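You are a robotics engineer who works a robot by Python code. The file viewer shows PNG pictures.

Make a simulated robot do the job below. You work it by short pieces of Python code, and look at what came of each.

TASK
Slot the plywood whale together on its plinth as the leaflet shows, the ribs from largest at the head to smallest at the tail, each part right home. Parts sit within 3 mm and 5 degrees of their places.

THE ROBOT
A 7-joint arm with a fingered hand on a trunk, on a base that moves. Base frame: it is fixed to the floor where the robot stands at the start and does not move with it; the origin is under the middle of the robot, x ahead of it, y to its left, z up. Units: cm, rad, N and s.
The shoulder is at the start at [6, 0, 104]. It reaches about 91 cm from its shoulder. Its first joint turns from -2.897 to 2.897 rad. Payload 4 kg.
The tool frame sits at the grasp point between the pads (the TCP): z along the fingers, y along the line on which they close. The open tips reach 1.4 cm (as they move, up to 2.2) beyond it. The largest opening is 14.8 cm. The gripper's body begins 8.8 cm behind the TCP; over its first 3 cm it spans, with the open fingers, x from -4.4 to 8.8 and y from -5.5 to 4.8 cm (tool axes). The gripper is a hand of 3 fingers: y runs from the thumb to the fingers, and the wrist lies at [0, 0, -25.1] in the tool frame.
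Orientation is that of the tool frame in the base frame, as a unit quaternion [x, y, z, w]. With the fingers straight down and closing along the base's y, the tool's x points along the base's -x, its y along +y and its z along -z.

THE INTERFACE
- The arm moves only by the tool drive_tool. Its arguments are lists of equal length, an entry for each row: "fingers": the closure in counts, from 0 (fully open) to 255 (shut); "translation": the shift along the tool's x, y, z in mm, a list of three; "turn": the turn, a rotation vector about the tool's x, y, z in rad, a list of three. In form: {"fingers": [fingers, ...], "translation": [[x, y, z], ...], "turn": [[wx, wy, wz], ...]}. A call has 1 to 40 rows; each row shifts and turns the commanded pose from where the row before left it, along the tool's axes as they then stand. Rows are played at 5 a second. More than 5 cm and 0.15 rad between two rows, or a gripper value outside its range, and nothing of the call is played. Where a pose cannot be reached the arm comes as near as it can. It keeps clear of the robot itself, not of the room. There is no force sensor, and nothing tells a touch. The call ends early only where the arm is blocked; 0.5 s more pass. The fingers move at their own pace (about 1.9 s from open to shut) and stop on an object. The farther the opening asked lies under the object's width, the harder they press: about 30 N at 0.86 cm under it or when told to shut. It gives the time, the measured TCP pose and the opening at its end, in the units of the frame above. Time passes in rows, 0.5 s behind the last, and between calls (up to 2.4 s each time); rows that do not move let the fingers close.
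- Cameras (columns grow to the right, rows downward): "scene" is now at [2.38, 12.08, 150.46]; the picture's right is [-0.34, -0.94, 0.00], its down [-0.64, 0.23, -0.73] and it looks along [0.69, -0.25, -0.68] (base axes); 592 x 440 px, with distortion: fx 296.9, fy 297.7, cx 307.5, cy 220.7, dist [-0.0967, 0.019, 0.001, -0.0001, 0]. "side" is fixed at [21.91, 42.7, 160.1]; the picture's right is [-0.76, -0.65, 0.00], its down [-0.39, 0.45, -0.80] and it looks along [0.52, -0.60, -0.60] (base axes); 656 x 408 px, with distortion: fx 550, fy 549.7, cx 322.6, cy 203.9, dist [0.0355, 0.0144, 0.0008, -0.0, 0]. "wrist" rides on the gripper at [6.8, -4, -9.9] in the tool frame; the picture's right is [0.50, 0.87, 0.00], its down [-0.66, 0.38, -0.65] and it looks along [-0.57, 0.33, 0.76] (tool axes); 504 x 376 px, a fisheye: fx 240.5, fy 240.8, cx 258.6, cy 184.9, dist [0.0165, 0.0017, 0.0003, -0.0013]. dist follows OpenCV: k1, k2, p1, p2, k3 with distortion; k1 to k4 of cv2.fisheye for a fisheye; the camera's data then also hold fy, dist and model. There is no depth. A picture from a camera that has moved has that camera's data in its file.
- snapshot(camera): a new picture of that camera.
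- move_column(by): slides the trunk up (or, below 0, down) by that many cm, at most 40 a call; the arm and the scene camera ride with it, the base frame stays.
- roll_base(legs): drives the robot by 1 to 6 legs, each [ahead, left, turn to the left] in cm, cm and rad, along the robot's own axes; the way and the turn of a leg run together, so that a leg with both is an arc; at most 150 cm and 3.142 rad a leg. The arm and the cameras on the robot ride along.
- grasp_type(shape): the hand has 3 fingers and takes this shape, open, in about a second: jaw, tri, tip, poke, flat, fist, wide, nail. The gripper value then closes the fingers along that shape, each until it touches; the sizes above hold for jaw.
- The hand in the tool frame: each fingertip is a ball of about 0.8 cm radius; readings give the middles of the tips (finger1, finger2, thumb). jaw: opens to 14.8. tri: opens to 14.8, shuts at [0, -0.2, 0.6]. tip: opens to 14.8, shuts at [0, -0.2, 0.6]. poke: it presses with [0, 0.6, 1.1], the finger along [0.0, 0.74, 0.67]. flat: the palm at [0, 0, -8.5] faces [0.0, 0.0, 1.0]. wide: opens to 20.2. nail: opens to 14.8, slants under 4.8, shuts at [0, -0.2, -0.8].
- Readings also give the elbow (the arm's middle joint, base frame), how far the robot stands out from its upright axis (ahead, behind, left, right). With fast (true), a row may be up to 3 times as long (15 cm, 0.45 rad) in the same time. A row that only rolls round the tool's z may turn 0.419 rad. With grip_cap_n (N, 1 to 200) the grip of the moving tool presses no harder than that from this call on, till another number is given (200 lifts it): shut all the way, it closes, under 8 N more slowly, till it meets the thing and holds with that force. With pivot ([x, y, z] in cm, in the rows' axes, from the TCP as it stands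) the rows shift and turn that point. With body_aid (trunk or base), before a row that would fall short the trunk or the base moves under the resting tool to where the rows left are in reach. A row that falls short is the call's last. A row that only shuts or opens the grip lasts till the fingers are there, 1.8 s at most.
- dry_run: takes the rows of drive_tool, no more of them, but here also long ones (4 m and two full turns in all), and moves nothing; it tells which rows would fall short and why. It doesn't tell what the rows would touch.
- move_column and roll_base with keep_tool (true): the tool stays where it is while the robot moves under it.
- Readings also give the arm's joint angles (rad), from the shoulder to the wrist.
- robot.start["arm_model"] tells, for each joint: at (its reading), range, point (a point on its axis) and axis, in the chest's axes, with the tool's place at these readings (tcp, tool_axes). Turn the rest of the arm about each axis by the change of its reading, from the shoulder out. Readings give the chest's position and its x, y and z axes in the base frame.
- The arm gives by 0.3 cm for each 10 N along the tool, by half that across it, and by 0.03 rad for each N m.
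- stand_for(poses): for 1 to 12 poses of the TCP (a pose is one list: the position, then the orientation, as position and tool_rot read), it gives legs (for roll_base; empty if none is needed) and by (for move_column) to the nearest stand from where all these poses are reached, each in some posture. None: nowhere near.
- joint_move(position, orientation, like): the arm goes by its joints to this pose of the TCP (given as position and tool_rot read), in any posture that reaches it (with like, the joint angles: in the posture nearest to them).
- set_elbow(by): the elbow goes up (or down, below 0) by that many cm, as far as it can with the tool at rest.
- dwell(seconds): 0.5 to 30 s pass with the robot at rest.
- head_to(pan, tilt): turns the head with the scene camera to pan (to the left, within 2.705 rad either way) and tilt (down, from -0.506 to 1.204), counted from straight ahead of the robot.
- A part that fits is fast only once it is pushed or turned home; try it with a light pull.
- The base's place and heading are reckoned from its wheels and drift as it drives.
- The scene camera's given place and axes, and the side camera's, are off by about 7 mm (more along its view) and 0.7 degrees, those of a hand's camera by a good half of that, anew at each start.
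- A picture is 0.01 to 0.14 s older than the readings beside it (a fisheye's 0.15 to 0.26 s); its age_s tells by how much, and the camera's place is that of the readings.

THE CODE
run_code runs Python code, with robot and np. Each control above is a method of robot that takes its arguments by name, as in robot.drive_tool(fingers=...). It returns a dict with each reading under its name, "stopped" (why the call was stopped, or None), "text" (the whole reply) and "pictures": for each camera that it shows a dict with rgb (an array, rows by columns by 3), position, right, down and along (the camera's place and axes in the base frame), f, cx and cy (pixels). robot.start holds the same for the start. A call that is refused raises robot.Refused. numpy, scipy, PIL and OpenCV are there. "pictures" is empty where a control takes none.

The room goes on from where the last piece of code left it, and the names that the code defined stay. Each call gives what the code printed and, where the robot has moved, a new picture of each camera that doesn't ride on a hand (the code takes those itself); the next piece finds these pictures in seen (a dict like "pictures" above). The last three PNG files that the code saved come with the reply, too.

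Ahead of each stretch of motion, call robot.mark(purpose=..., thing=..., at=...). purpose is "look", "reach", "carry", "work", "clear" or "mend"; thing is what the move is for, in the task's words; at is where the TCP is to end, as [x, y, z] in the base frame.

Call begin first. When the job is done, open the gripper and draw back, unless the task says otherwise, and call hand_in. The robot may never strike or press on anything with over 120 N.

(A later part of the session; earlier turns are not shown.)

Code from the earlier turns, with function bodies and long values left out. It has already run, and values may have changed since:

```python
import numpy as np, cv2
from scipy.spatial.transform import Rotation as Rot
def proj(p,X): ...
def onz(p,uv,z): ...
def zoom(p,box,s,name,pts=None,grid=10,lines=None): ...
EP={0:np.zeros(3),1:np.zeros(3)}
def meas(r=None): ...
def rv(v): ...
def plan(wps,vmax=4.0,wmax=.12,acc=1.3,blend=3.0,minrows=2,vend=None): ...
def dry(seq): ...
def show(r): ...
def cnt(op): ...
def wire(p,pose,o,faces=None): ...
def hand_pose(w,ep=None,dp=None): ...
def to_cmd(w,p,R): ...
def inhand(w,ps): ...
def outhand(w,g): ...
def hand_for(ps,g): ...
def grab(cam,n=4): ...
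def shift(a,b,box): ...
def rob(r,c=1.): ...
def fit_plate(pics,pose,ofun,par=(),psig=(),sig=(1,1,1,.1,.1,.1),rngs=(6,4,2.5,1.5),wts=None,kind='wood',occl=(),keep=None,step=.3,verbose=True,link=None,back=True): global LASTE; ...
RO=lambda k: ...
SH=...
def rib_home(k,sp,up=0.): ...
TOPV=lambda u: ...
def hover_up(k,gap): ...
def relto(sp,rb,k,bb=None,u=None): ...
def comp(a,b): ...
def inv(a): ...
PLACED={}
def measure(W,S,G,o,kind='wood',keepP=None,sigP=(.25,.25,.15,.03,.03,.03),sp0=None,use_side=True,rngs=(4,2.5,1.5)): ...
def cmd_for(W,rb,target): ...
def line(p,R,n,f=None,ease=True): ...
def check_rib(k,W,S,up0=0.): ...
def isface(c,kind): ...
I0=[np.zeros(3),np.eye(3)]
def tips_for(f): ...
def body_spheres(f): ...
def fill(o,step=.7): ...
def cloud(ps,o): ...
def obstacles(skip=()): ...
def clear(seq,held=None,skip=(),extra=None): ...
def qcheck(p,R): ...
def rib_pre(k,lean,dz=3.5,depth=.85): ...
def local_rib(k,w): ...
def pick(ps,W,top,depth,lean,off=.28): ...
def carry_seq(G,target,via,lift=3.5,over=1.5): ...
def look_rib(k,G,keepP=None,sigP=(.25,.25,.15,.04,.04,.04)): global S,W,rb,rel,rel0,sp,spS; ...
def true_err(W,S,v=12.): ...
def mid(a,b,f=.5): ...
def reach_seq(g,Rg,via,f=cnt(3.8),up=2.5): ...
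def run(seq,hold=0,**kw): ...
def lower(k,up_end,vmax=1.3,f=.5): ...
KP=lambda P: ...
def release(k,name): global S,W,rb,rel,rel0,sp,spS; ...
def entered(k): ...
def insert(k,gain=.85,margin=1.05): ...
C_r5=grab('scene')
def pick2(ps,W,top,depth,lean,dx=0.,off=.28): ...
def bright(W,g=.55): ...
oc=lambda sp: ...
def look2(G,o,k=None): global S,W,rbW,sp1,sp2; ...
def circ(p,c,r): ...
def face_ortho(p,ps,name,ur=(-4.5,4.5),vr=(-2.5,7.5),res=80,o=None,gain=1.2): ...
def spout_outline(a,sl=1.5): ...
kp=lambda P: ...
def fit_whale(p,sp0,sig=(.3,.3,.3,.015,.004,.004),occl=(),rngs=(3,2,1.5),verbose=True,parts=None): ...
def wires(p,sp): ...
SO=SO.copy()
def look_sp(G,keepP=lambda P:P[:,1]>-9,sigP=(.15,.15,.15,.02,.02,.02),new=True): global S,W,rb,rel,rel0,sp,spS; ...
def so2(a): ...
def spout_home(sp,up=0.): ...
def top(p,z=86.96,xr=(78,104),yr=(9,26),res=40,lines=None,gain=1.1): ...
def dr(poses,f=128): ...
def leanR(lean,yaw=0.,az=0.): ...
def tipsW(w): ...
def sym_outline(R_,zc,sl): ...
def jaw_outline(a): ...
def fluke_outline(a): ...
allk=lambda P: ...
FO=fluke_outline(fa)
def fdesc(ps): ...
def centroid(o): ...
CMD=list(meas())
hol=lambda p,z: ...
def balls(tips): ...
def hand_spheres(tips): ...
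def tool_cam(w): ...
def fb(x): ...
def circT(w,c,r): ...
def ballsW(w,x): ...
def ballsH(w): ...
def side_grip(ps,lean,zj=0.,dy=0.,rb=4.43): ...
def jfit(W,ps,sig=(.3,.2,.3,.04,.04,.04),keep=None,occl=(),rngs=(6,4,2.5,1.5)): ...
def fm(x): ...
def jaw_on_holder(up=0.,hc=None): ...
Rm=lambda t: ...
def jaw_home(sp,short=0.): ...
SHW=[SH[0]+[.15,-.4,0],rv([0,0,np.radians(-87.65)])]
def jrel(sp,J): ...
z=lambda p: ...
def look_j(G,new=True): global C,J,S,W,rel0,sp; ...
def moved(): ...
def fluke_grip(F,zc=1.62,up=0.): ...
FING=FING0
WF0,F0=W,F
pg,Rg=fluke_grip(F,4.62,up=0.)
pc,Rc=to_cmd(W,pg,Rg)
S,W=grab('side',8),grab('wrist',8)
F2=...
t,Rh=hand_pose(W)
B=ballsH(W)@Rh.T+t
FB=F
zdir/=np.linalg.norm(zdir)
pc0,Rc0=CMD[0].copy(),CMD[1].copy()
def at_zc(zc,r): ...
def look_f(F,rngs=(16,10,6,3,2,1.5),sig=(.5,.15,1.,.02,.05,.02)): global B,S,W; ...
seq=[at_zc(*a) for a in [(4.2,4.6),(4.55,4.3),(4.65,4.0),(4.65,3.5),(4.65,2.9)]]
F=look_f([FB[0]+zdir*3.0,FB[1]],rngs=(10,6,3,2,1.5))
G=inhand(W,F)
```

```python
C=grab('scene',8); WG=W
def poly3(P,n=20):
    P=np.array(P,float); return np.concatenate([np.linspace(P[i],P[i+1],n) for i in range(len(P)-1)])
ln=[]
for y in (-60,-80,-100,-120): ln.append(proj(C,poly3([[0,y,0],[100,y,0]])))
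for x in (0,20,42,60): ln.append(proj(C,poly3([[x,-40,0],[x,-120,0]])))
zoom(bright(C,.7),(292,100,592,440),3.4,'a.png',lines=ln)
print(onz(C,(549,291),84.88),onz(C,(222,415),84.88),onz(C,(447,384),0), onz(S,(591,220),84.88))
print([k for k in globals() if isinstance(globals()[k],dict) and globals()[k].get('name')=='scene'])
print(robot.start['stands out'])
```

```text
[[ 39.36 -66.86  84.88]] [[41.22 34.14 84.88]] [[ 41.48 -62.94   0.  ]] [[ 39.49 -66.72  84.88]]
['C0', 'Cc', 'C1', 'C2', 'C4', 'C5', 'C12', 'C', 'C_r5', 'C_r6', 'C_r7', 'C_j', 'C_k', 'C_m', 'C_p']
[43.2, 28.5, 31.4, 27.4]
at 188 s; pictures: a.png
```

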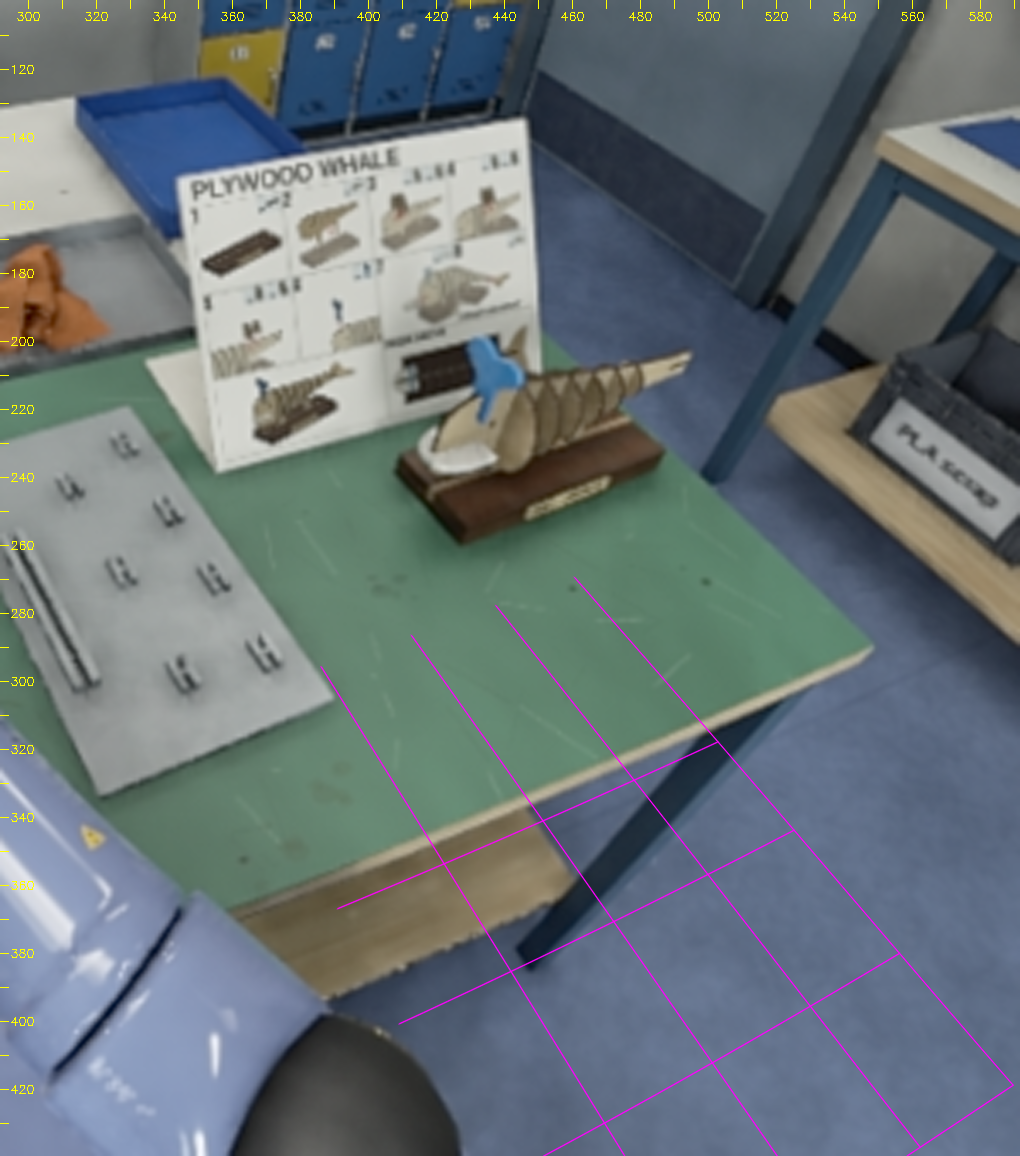

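```python
for k in ['C0','Cc','C1','C2','C4','C5','C12','C_r5','C_j','C_k','C_m','C_p']:
    p=globals()[k]; print(k,p['position'].round(1),p['along'].round(2),'floor at bottom mid/right',onz(p,(300,439),0).round(0),onz(p,(591,439),0).round(0))
zoom(bright(C_r5,.7),(0,0,592,440),2,'a.png')
```

```text
C0 [  2.4  12.1 150.5] [ 0.69 -0.25 -0.68] floor at bottom mid/right [[27.  6.  0.]] [[ -21. -113.    0.]]
Cc [  2.9  11.7 149.8] [ 0.69 -0.26 -0.68] floor at bottom mid/right [[28.  6.  0.]] [[ -21. -112.    0.]]
C1 [ 17.5 -12.5 160.4] [ 0.69 -0.24 -0.68] floor at bottom mid/right [[ 44. -18.   0.]] [[  -7. -147.    0.]]
C2 [ 17.5 -12.5 160.4] [ 0.69 -0.24 -0.68] floor at bottom mid/right [[ 44. -18.   0.]] [[  -7. -147.    0.]]
C4 [ 17.5 -12.5 160.5] [ 0.69 -0.24 -0.68] floor at bottom mid/right [[ 44. -18.   0.]] [[  -7. -147.    0.]]
C5 [ 17.5 -12.5 160.3] [ 0.69 -0.24 -0.68] floor at bottom mid/right [[ 44. -18.   0.]] [[  -7. -146.    0.]]
C12 [ 17.5 -12.5 160.3] [ 0.69 -0.24 -0.68] floor at bottom mid/right [[ 44. -18.   0.]] [[  -7. -146.    0.]]
C_r5 [ 17.5 -12.5 160.5] [ 0.69 -0.24 -0.68] floor at bottom mid/right [[ 44. -18.   0.]] [[  -7. -147.    0.]]
C_j [ 17.5 -12.5 160.4] [ 0.69 -0.24 -0.68] floor at bottom mid/right [[ 44. -18.   0.]] [[  -7. -146.    0.]]
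C_k [ 18.4  21.8 160.4] [ 0.69 -0.25 -0.68] floor at bottom mid/right [[45. 16.  0.]] [[  -6. -112.    0.]]
C_m [ 18.4  21.7 160.3] [ 0.69 -0.25 -0.68] floor at bottom mid/right [[45. 16.  0.]] [[  -6. -112.    0.]]
C_p [ 18.4  21.7 160.3] [ 0.69 -0.25 -0.68] floor at bottom mid/right [[45. 16.  0.]] [[  -6. -112.    0.]]
at 188 s; pictures: a.png
```

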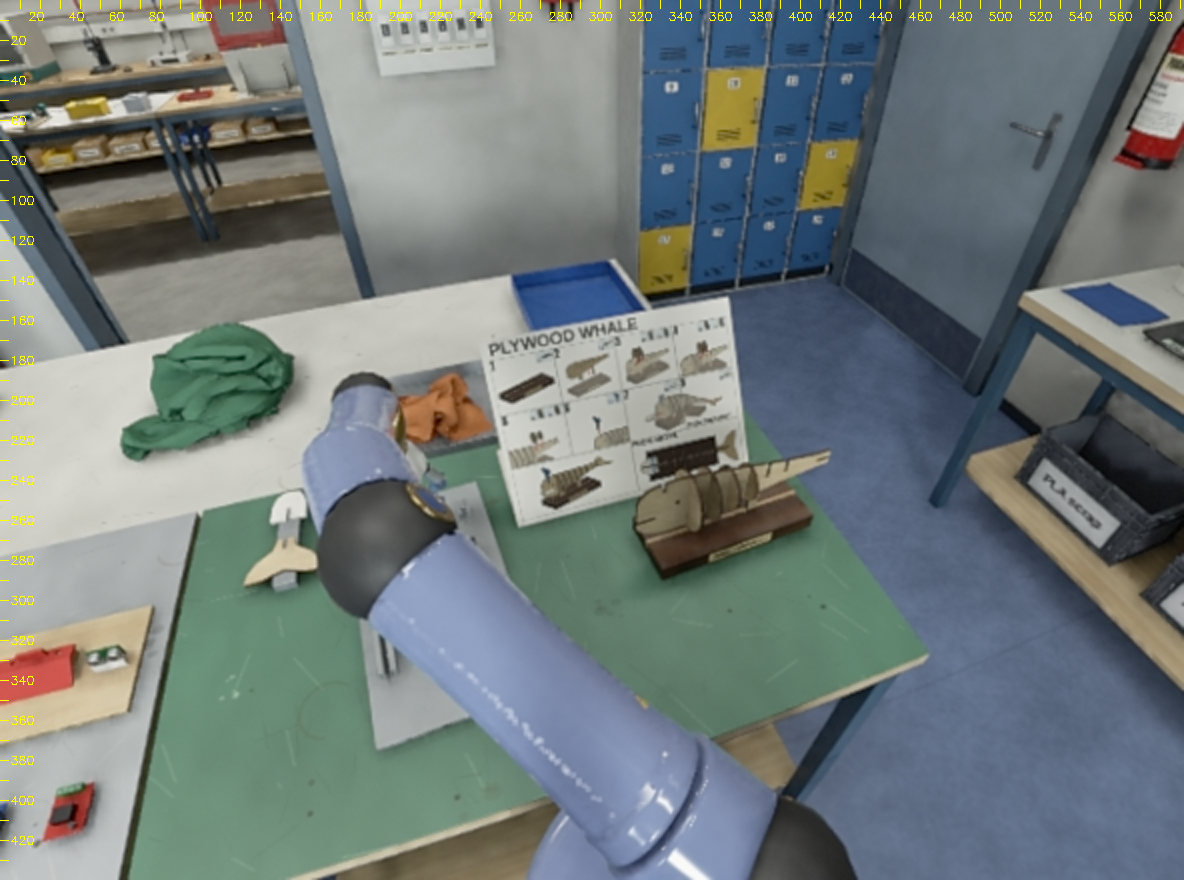

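```python
robot.mark(purpose='look',thing='way to the tail',at=CMD[0].tolist())
r=robot.head_to(pan=-1.05,tilt=.85); LAST=r; show(r)
C=grab('scene',8)
ln=[proj(C,poly3([[-22,-20,0],[-22,-78,0],[39,-78,0],[39,-20,0]])),proj(C,poly3([[-22,-78,30],[39,-78,30]]))]
zoom(bright(C,.8),(0,0,592,440),2,'a.png',lines=ln)
W=grab('wrist',8); print(shift(WG,W,(140,20,330,215)))
```

```text
t 189.7 pos [83.19 17.22 87.33] err [ 0.05  0.02 -0.08] rot err [ 0.15 -0.14 -0.01] open 5.02 stopped None
 tips [[2.63, 1.49, 0.55], [-2.61, 1.54, 0.47], [-0.04, -3.38, 0.6]] q [-0.529, 1.328, -1.016, 0.997, 1.047, 1.262, -0.278] chest [16.05, 9.66, 114.22]
(array([-0.49, -0.36]), 0.997)
at 190 s; pictures: scene, side, a.png
```

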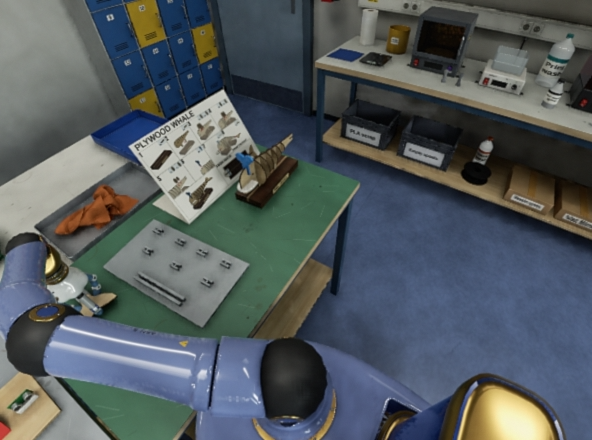

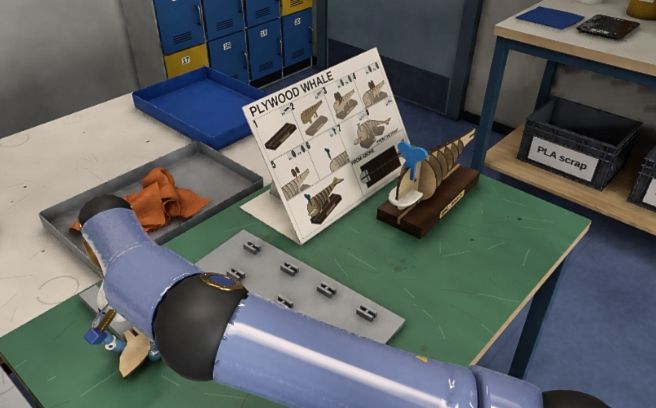

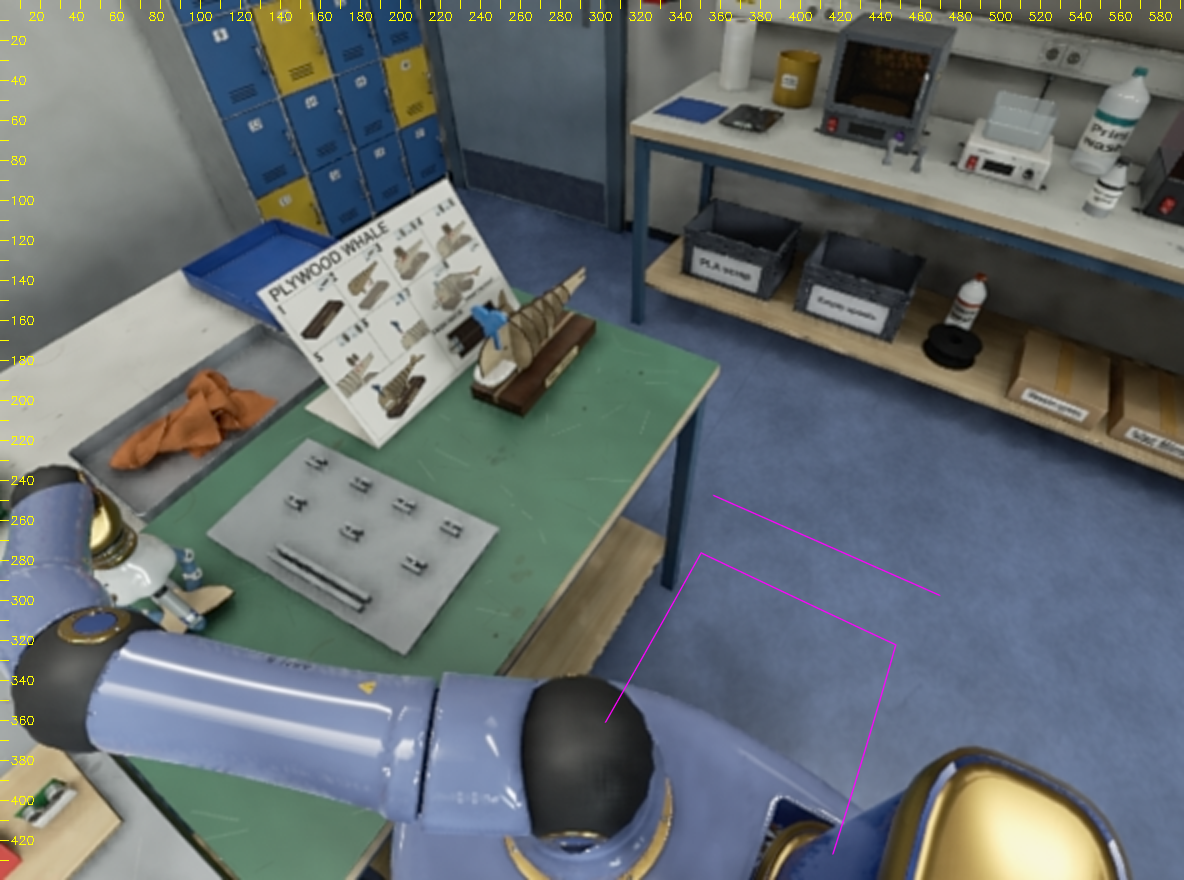

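```python
F,_=fit_plate([W],F,lambda a:FO,sig=(.1,.1,.1,.02,.02,.02),rngs=(3,2,1.5),step=.1,kind='wood'); G=inhand(W,F); WG=W; print(G[0])
RFH=np.c_[np.cross([0,0,1.],[1.,0,0]),[0,0,1.],[1.,0,0]]
def fluke_home(sp,short=0.): return [sp[0]+sp[1]@[24.8+short,0,8.0],sp[1]@RFH]
ph,Rh_=hand_for(fluke_home(SHW),G); print(ph,Rh_)
DB=np.array([-5.6,-63.,0])
p0,R0=CMD; Rm=rv(.65*Rot.from_matrix(Rh_@R0.T).as_rotvec())@R0
pt=np.array([57.5,-13.,95.3])
seq=plan([(p0+[-.2,0,4.5],R0,FING,3),(np.array([74.,8,95.3]),rv(.2*Rot.from_matrix(Rh_@R0.T).as_rotvec())@R0,FING,8),(pt,Rm,FING)],vmax=3.6,wmax=.11,acc=.7)
dry(seq); clear(seq,held=(G,FO))
sv=CMD; CMD=[pt,Rm]
clear([(pt+DB*t,Rm,FING) for t in np.linspace(0,1,30)],held=(G,FO))
CMD=[pt+DB,Rm]
pa,Ra=hand_for(fluke_home(SHW,7.0),G); s2=plan([(pa+[-6,-2,0],Rh_,FING,5),(pa,Ra,FING)],vmax=3,acc=.7); clear(s2,held=(G,FO)); print(len(s2),pa)
CMD=sv
dry(seq+[(p-DB,R,f) for p,R,f in s2]+[(ph-DB,Rh_,FING)])
```

```text
d [-0.   -0.01  0.03] [0.15 0.05 0.02] sd [0.01 0.02 0.01] [0.37 0.1  0.34] par [] [(236, 0.17)]
[-0.16  1.63  0.72]
[ 70.55 -67.82  95.1 ] [[-1.   -0.05 -0.01]
 [-0.05  1.   -0.  ]
 [ 0.01 -0.   -1.  ]]
18 rows: every row is in reach
fingertips at the last pose, as now bent (base frame): [[56.0, -10.4, 94.8], [60.5, -13.1, 94.8], [55.8, -16.0, 94.7]]
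clearance (cm,row): {} lowest z 85.6
clearance (cm,row): {'placed1': (4.2, 14), 'placed2': (5.2, 15), 'placedspout': (4.5, 12)} lowest z 93.3
clearance (cm,row): {'spine': (2.2, 11)} lowest z 93.1
12 [ 70.83 -74.82  95.1 ]
31 rows: every row is in reach
fingertips at the last pose, as now bent (base frame): [[73.5, -3.5, 94.6], [78.7, -3.2, 94.6], [76.3, -8.3, 94.5]]
at 190 s; pictures: scene, side
```

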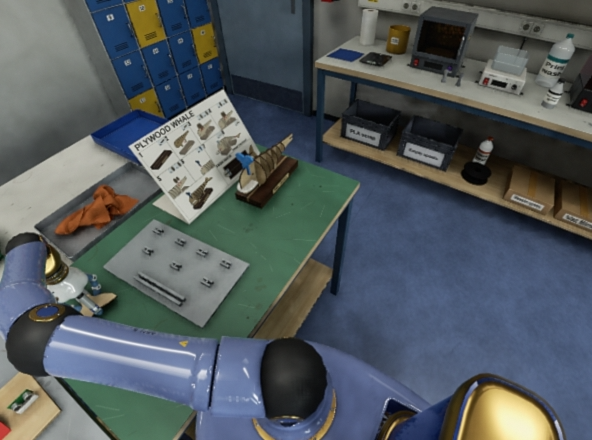

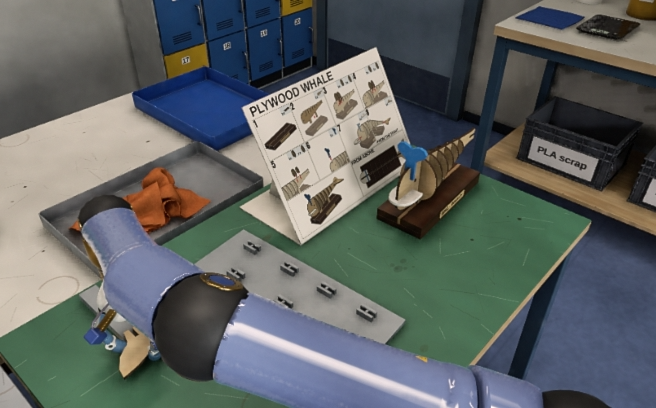

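```python
S_q=grab('side',16)
robot.mark(purpose='carry',thing='fluke',at=ph.tolist())
r=run(seq,hold=1,grip_cap_n=9)
W=grab('wrist',8); print(shift(WG,W,(215,120,300,205)))
F,_=fit_plate([W],outhand(W,G),lambda a:FO,sig=(.2,.2,.2,.03,.03,.03),rngs=(4,2,1.5),step=.1,kind='wood'); print(fdesc(F)); G1=inhand(W,F); print(G1[0],G[0])
t,Rh=hand_pose(W); B=ballsH(W)@Rh.T+t; print('balls in fluke frame',((B-F[0])@F[1]).round(2).tolist())
zoom(W,(90,0,430,300),3.,'a.png',lines=wire(W,F,FO))
```

```text
t 193.6 pos [ 57.53 -13.05  95.24] err [ 0.03 -0.05 -0.06] rot err [ 0.22 -0.12 -0.01] open 5.02 stopped None
 tips [[2.7, 1.43, 0.48], [-2.65, 1.43, 0.54], [-0.04, -3.38, 0.6]] q [-0.209, 0.716, -1.019, 1.97, 0.778, 0.918, -2.255] chest [16.11, 9.56, 113.83]
(array([-0.98,  0.29]), 0.759)
d [-0.01 -0.01  0.03] [0.72 0.41 0.21] sd [0.01 0.02 0.01] [0.44 0.12 0.35] par [] [(249, 0.24)]
(array([ 58.36, -11.57,  94.57]), 'az', np.float64(-120.53), 'pitch', np.float64(-0.93), 'roll', np.float64(0.45))
[-0.15  1.6   0.73] [-0.16  1.63  0.72]
balls in fluke frame [[-2.99, -0.02, -0.25], [2.98, -0.16, -0.26], [0.07, -0.09, 5.07]]
at 194 s; pictures: scene, side, a.png
```

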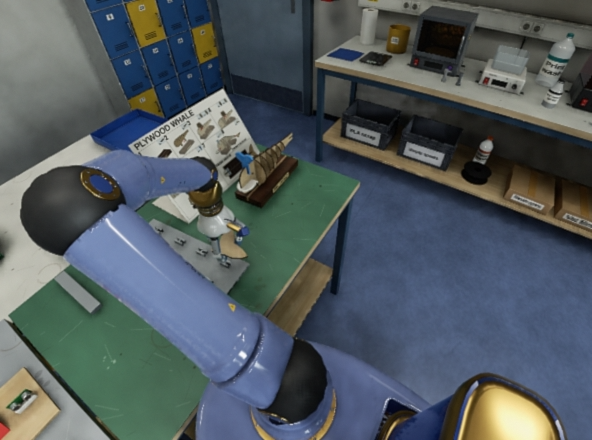

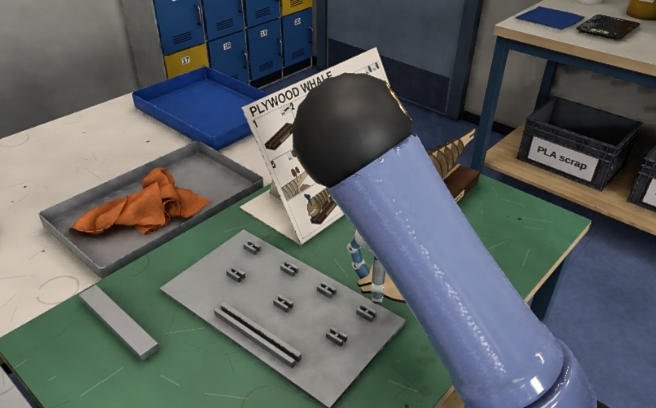

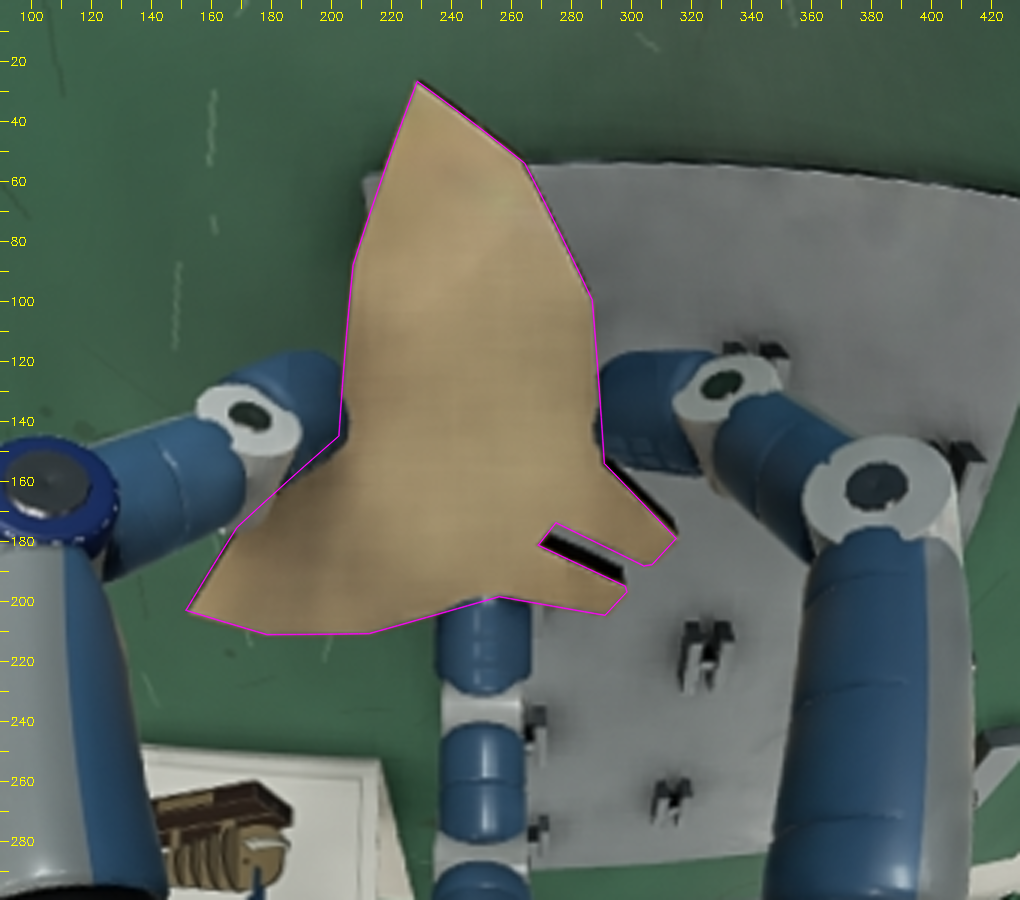

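```python
G=G1; WG=W
r=robot.roll_base(legs=[[-5.9,-63.,0.]]); LAST=r; show(r); print(r['robot x, y, heading'],r['stopped'])
CMD=list(meas()); CUR=3; EP[3]=np.zeros(3)
S,C,W=grab('side',8),grab('scene',8),grab('wrist',8)
F,_=fit_plate([W],outhand(W,G),lambda a:FO,sig=(.2,.2,.2,.03,.03,.03),rngs=(4,2,1.5),step=.1,kind='wood'); print(fdesc(F)); G1=inhand(W,F); print(G1[0],G[0])
zoom(W,(0,0,504,376),2.4,'a.png',lines=wire(W,F,FO)+wire(W,SHW,SO))
zoom(C,(60,130,300,330),5,'b.png',lines=wire(C,F,FO)+wire(C,SH,SO))
zoom(S,(370,90,600,260),5,'c.png',lines=wire(S,F,FO)+wire(S,SH,SO))
```

```text
t 197.7 pos [ 51.38 -75.41  95.36] err [ -6.12 -62.41   0.06] rot err [ 0.22 -0.12 -0.7 ] open 5.05 stopped None
 tips [[2.7, 1.43, 0.48], [-2.65, 1.43, 0.54], [-0.04, -3.38, 0.6]] q [-0.209, 0.716, -1.019, 1.967, 0.777, 0.92, -2.255] chest [10.39, -52.14, 113.85]
[10.64, -52.4, -0.015] None
d [ 0.02 -0.02  0.  ] [-0.35 -0.5   0.68] sd [0.01 0.02 0.01] [0.41 0.11 0.37] par [] [(249, 0.22)]
(array([ 52.35, -74.07,  94.68]), 'az', np.float64(-121.72), 'pitch', np.float64(-0.53), 'roll', np.float64(1.08))
[-0.17  1.6   0.75] [-0.15  1.6   0.73]
at 198 s; pictures: scene, side, a.png, b.png, c.png
```

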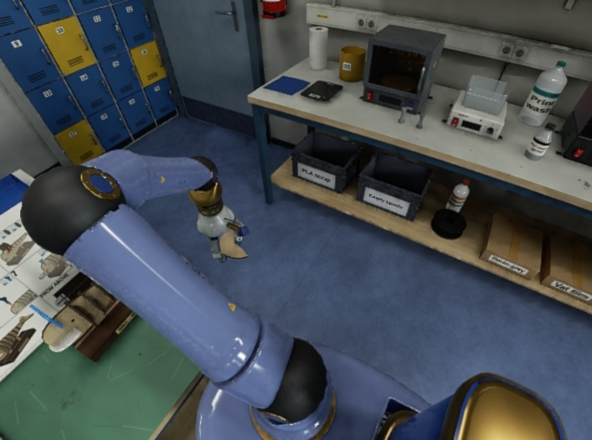

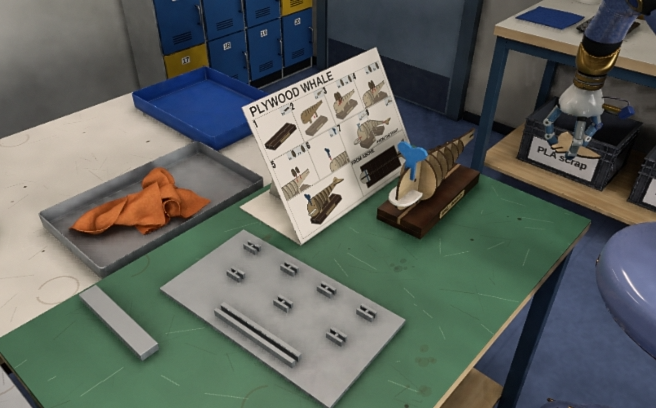

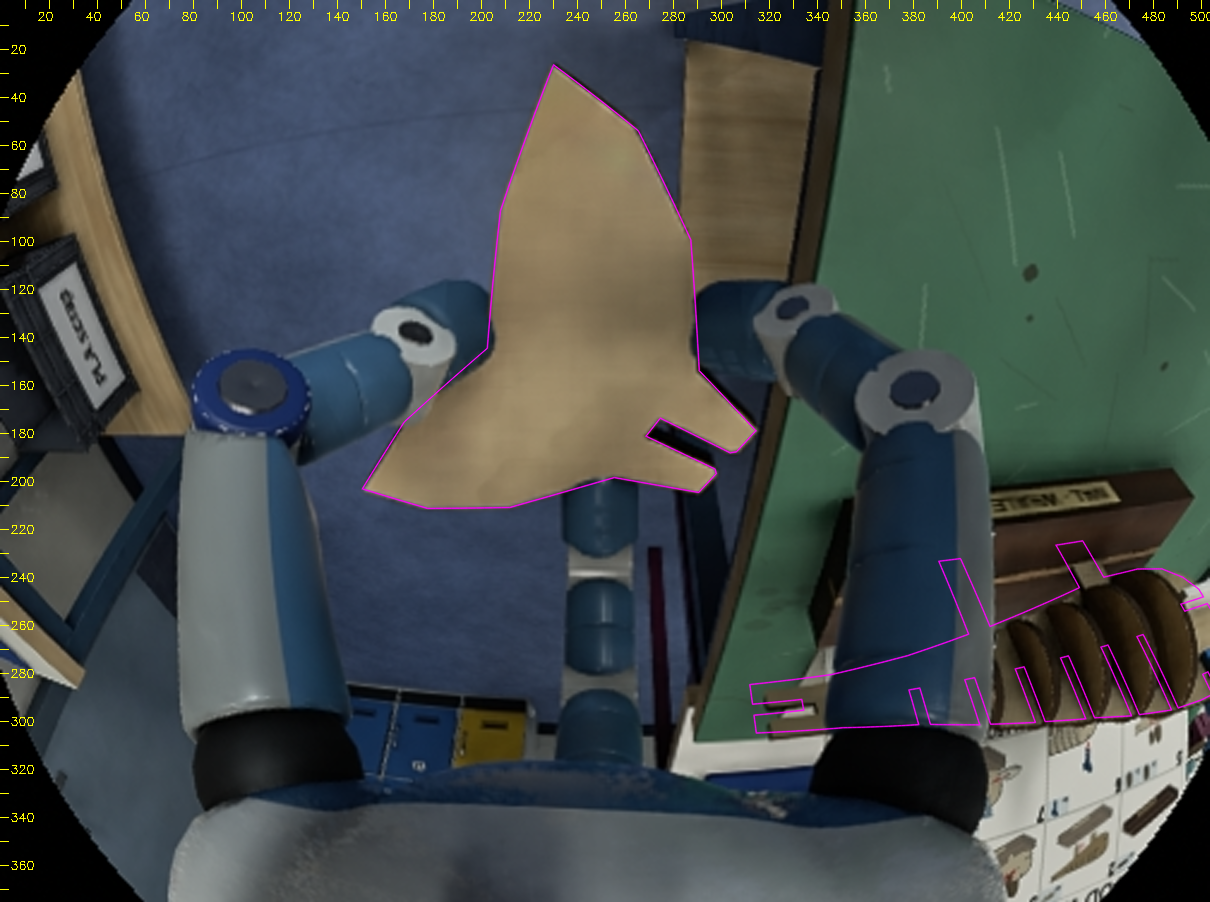

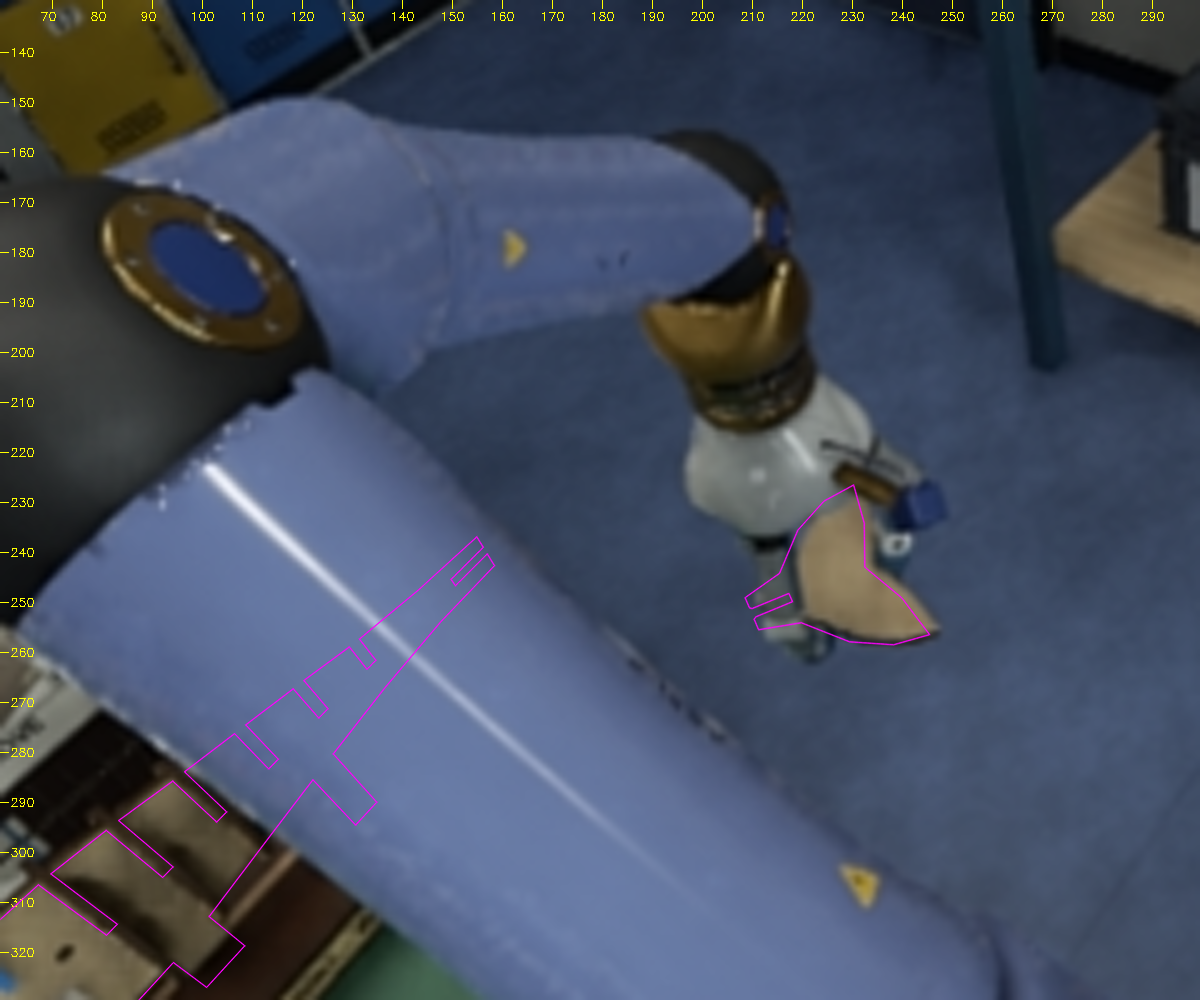

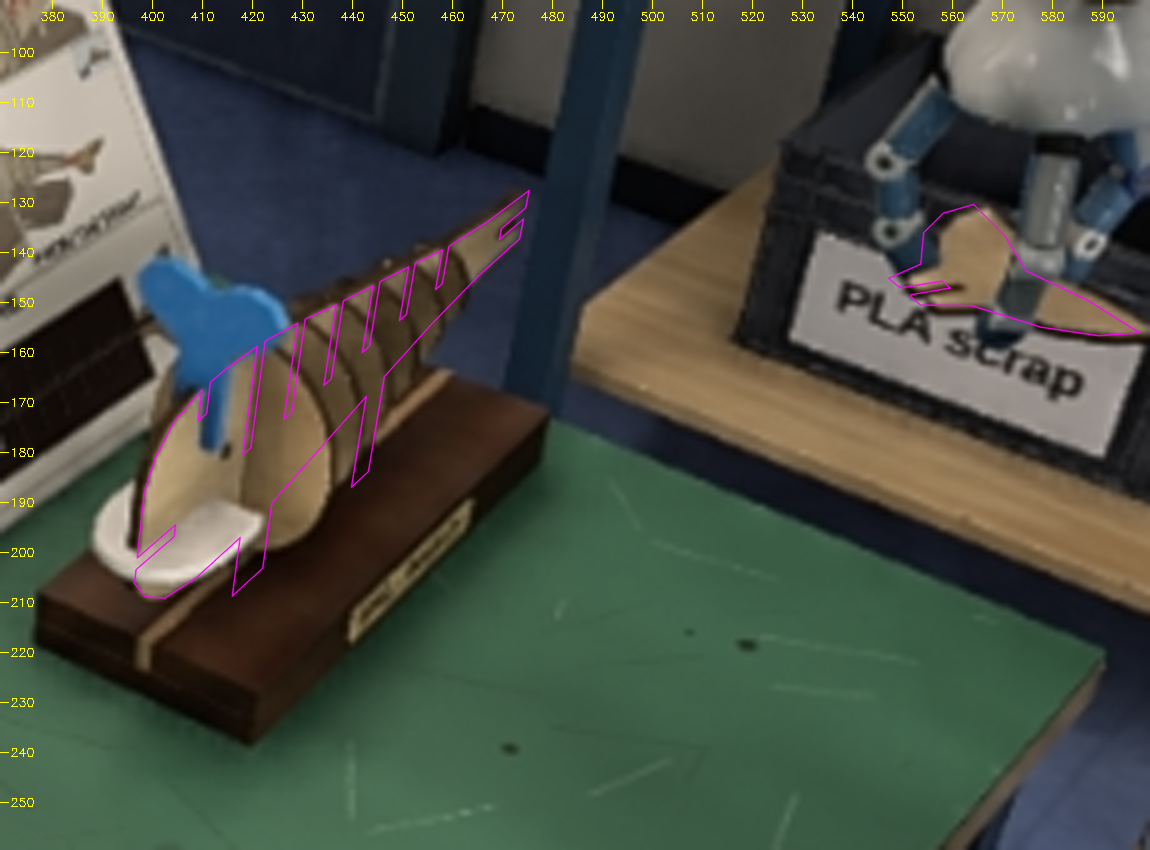

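```python
print(SO.round(2).tolist())
G=G1; W_t0=W
s0=[SHW[0]+[.2,.6,0],SHW[1]]
def vis(W,ps,bad):
    def k(P):
        X=np.c_[P[:,0],np.zeros(len(P)),P[:,1]]@ps[1].T+ps[0]; uv=proj(W,X); return ~bad(uv)
    return k
bad=lambda uv:((uv[:,0]>340)&(uv[:,0]<418))|(uv[:,0]>495)
parts=[(I0,SO,'wood',lambda P:(P[:,1]>2.2)&vis(W,s0,bad)(P))]+[(PLACED[k][0],PLACED[k][1],'wood',(lambda P,k=k:(np.abs(P[:,0])>.6)&vis(W,comp(s0,PLACED[k][0]),bad)(P))) for k in range(1,7)]
spw=fit_whale(W,s0,sig=(.6,.6,.15,.015,.004,.004),rngs=(4,3,2,1.5),parts=parts)
ln=wire(W,spw,SO)
for k in range(1,7): ln+=wire(W,comp(spw,PLACED[k][0]),PLACED[k][1])
zoom(bright(W,.7),(290,200,504,330),5.6,'a.png',lines=ln)
```

```text
[[-6.7, 7.3], [-6.7, 10.5], [-6.1, 11.9], [-4.9, 13.0], [-2.92, 13.5], [-2.92, 12.0], [-2.28, 12.0], [-2.28, 13.53], [-1.0, 13.55], [1.38, 13.4], [1.38, 8.0], [2.02, 8.0], [2.02, 13.35], [4.78, 12.85], [4.78, 8.0], [5.42, 8.0], [5.42, 12.75], [8.18, 12.1], [8.18, 8.0], [8.82, 8.0], [8.82, 12.0], [11.58, 11.45], [11.58, 8.0], [12.22, 8.0], [12.22, 11.35], [14.98, 10.8], [14.98, 8.0], [15.62, 8.0], [15.62, 10.7], [18.38, 10.1], [18.38, 8.0], [19.02, 8.0], [19.02, 10.0], [23.0, 9.5], [27.3, 9.25], [27.3, 8.3], [24.8, 8.3], [24.8, 7.7], [27.3, 7.7], [27.3, 6.6], [23.0, 6.5], [18.5, 6.0], [14.35, 5.3], [14.35, 0.0], [12.75, 0.0], [12.75, 5.05], [4.75, 3.6], [4.75, 0.0], [2.15, 0.0], [2.15, 3.2], [-1.5, 3.15], [-4.0, 3.6], [-5.7, 4.7], [-6.7, 6.0], [-6.7, 6.7], [-3.8, 6.7], [-3.8, 7.3]]
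([69.87, -40.63, 86.43], 'ypr', [-87.55, -0.1, -0.4]) sd [0.08 0.07 0.03] [0.33 0.1  0.16] [(205, 0.25), (39, 0.21), (47, 0.24), (44, 0.16), (47, 0.16)]
at 198 s; pictures: a.png
```

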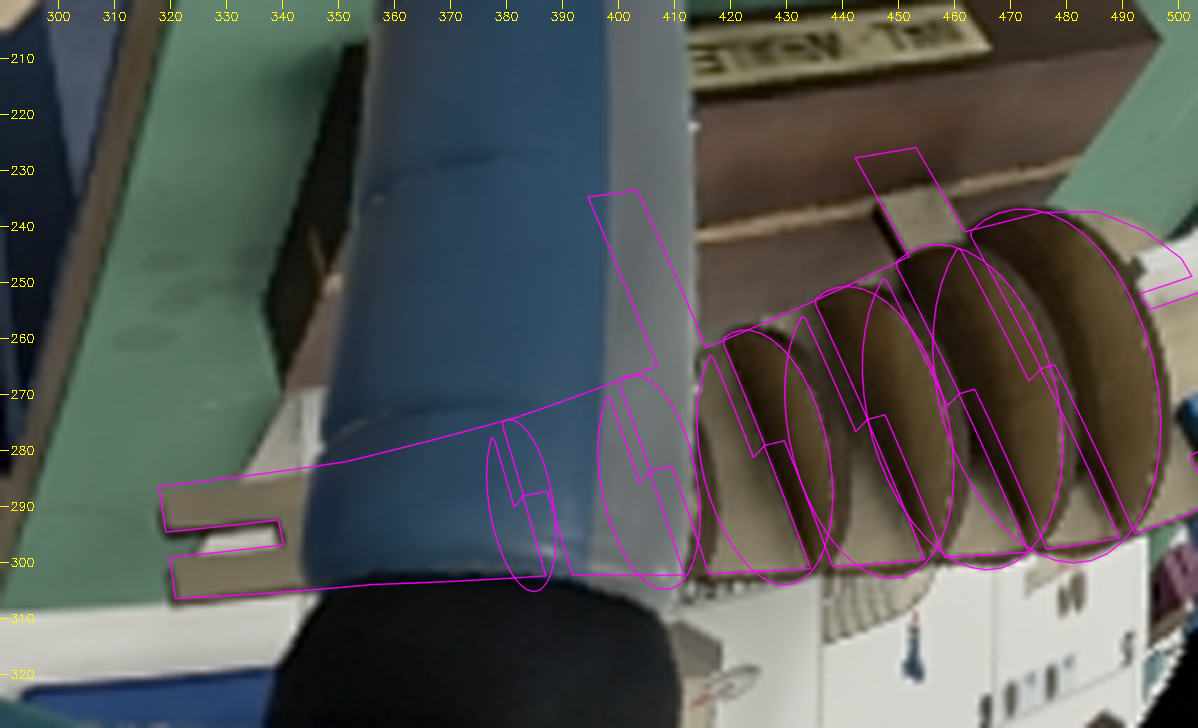

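```python
SH_side=SH; SH=spw; ud=spw[1][:,0].copy()
pa,Ra=cmd_for(W,F,fluke_home(spw,5.8)); print(pa,Ra)
seq=plan([(pa+ud*2.6+[-3,0,0],Ra,FING,4),(pa,Ra,FING)],vmax=3,wmax=.1,acc=.55)
clear(seq,held=(G,FO)); SH=SH_side
robot.mark(purpose='carry',thing='fluke',at=cmd_for(W,F,fluke_home(spw))[0].tolist())
r=run(seq,hold=2,grip_cap_n=9)
S,C,W=grab('side',8),grab('scene',8),grab('wrist',8)
F,_=fit_plate([W],outhand(W,G),lambda a:FO,sig=(.2,.2,.2,.03,.03,.03),rngs=(4,2,1.5),step=.1,kind='wood',occl=[(spw,SO)]); print(fdesc(F)); G1=inhand(W,F); print(G1[0],G[0])
zoom(bright(W,.8),(130,10,504,330),3.2,'a.png',lines=wire(W,F,FO)+wire(W,spw,SO))
zoom(S,(430,90,530,180),11,'c.png')
```

```text
[ 71.17 -72.85  95.19] [[-1.   -0.05 -0.03]
 [-0.05  1.   -0.01]
 [ 0.03 -0.01 -1.  ]]
clearance (cm,row): {'spine': (0.7, 13)} lowest z 93.1
t 201.5 pos [ 71.14 -72.8   95.29] err [-0.03  0.05  0.1 ] rot err [ 0.15  0.23 -0.01] open 5.01 stopped None
 tips [[2.7, 1.43, 0.48], [-2.79, 1.35, 0.55], [-0.04, -3.38, 0.6]] q [-0.044, 1.044, -0.792, 1.134, 0.681, 1.243, -2.334] chest [10.44, -52.09, 113.84]
d [ 0.02 -0.03 -0.02] [-0.13  0.17 -0.04] sd [0.01 0.02 0.01] [0.4  0.11 0.36] par [] [(252, 0.22)]
(array([ 71.18, -71.13,  94.48]), 'az', np.float64(-87.37), 'pitch', np.float64(0.04), 'roll', np.float64(-0.59))
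[-0.19  1.62  0.78] [-0.17  1.6   0.75]
at 202 s; pictures: scene, side, a.png, c.png
```

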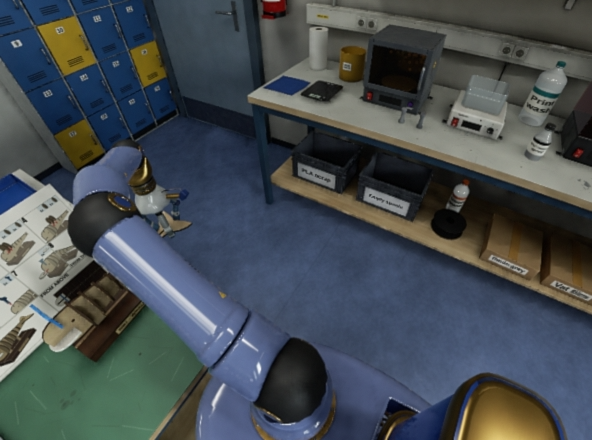

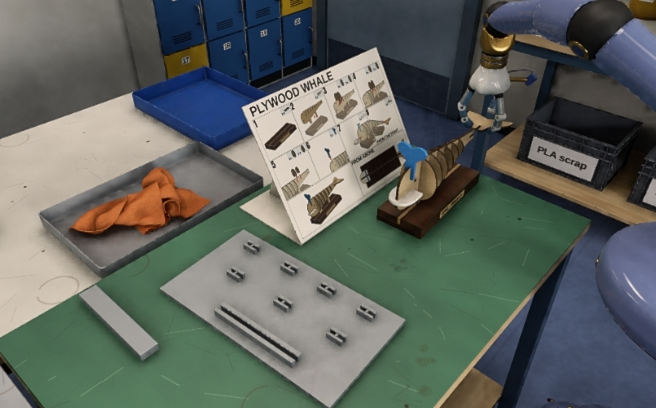

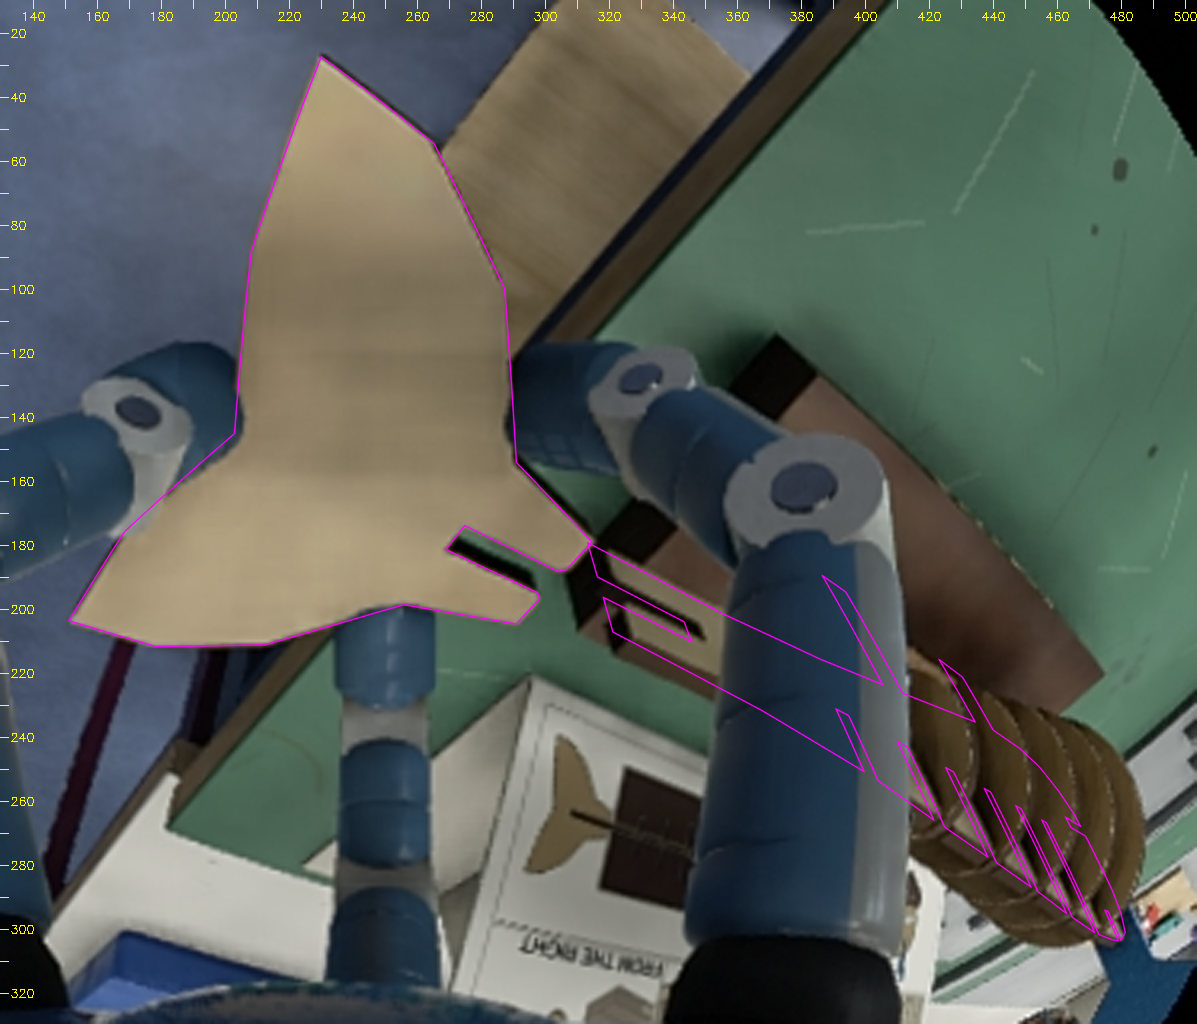

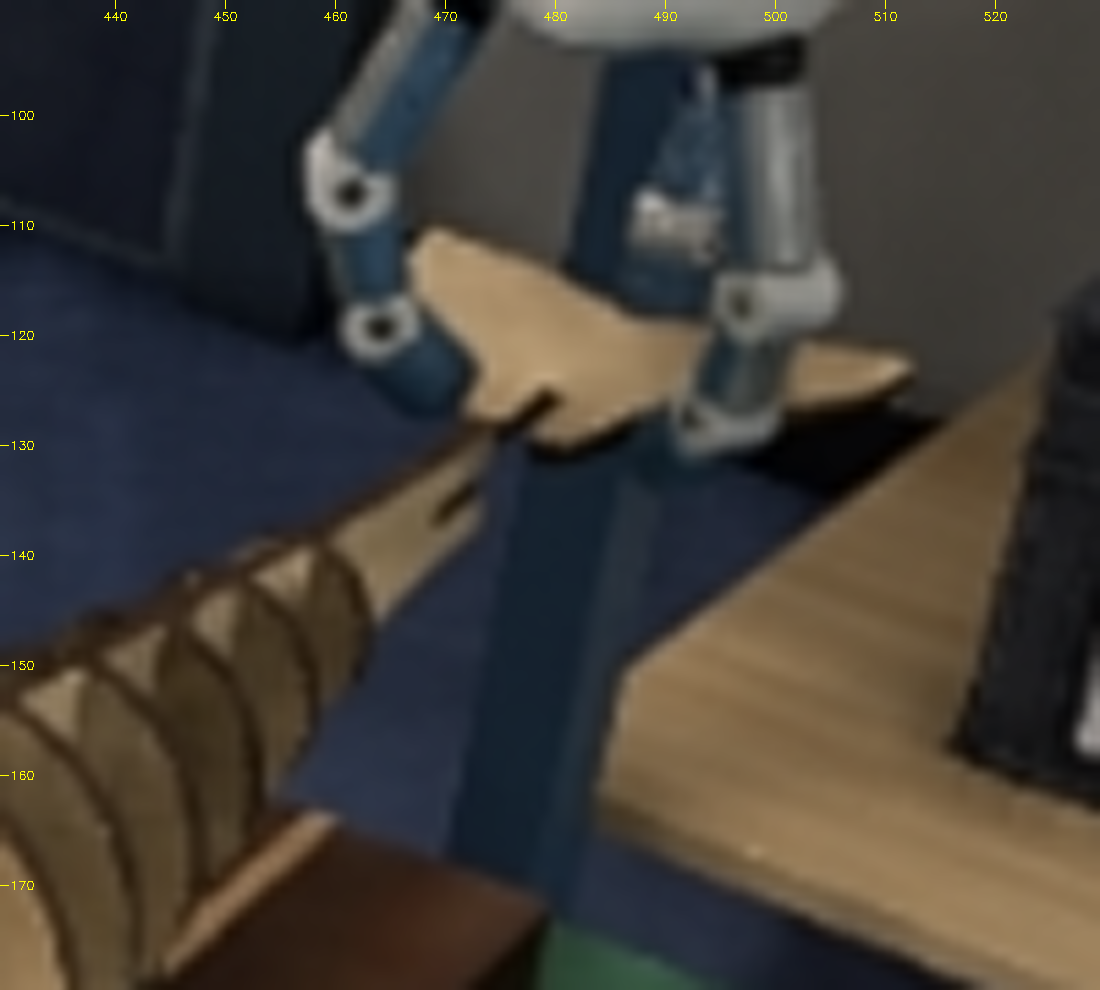

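```python
G=G1; S=grab('side',24); W=grab('wrist',16); W_t1=W
def frel(sp,F,tag=''):
    r_=comp(inv(sp),F); m=r_[0]+r_[1]@[0,0,-2.18]
    print(tag,'short',round(r_[0][0]-24.8,2),'slot end n,v',(r_[0]-[0,0,8])[1:].round(2),'mouth n,v',(m-[0,0,8])[1:].round(2),'rot(u,n,v)',np.degrees(Rot.from_matrix(r_[1]@RFH.T).as_rotvec()).round(2)); return r_
def wparts(W,s0,x0=352,x1=417):
    bad=lambda uv:((uv[:,0]>x0)&(uv[:,0]<x1))|(uv[:,0]>495)
    return [(I0,SO,'wood',lambda P:(P[:,1]>2.2)&vis(W,s0,bad)(P))]+[(PLACED[k][0],PLACED[k][1],'wood',(lambda P,k=k:(np.abs(P[:,0])>.6)&vis(W,comp(s0,PLACED[k][0]),bad)(P))) for k in range(1,7)]
s0=[spw[0]+[0,.2,0],spw[1]]
sp=fit_whale(W,s0,sig=(.4,.4,.15,.015,.004,.006),rngs=(4,3,2,1.5),parts=wparts(W,s0),occl=[(F,FO)]); rw=frel(sp,F,'wrist')
ln=wire(W,sp,SO)+wire(W,F,FO)
for k in range(1,7): ln+=wire(W,comp(sp,PLACED[k][0]),PLACED[k][1])
zoom(bright(W,.7),(260,160,504,320),5,'a.png',lines=ln)
zoom(bright(W,.6),(290,165,365,235),15,'b.png',lines=wire(W,sp,SO)+wire(W,F,FO))
Fs0=comp(SH,rw)
zoom(bright(S,.8),(455,105,520,150),18,'c.png',lines=wire(S,SH,SO)+wire(S,Fs0,FO))
```

```text
([69.62, -40.31, 86.52], 'ypr', [-87.45, -0.01, -0.48]) sd [0.08 0.05 0.03] [0.27 0.15 0.1 ] [(135, 0.17), (26, 0.4), (40, 0.22), (29, 0.39), (22, 0.19), (15, 0.18)]
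wrist short 6.06 slot end n,v [ 0.12 -0.05] mouth n,v [ 0.11 -0.05] rot(u,n,v) [-0.11 -0.02  0.07]
at 202 s; pictures: a.png, b.png, c.png
```

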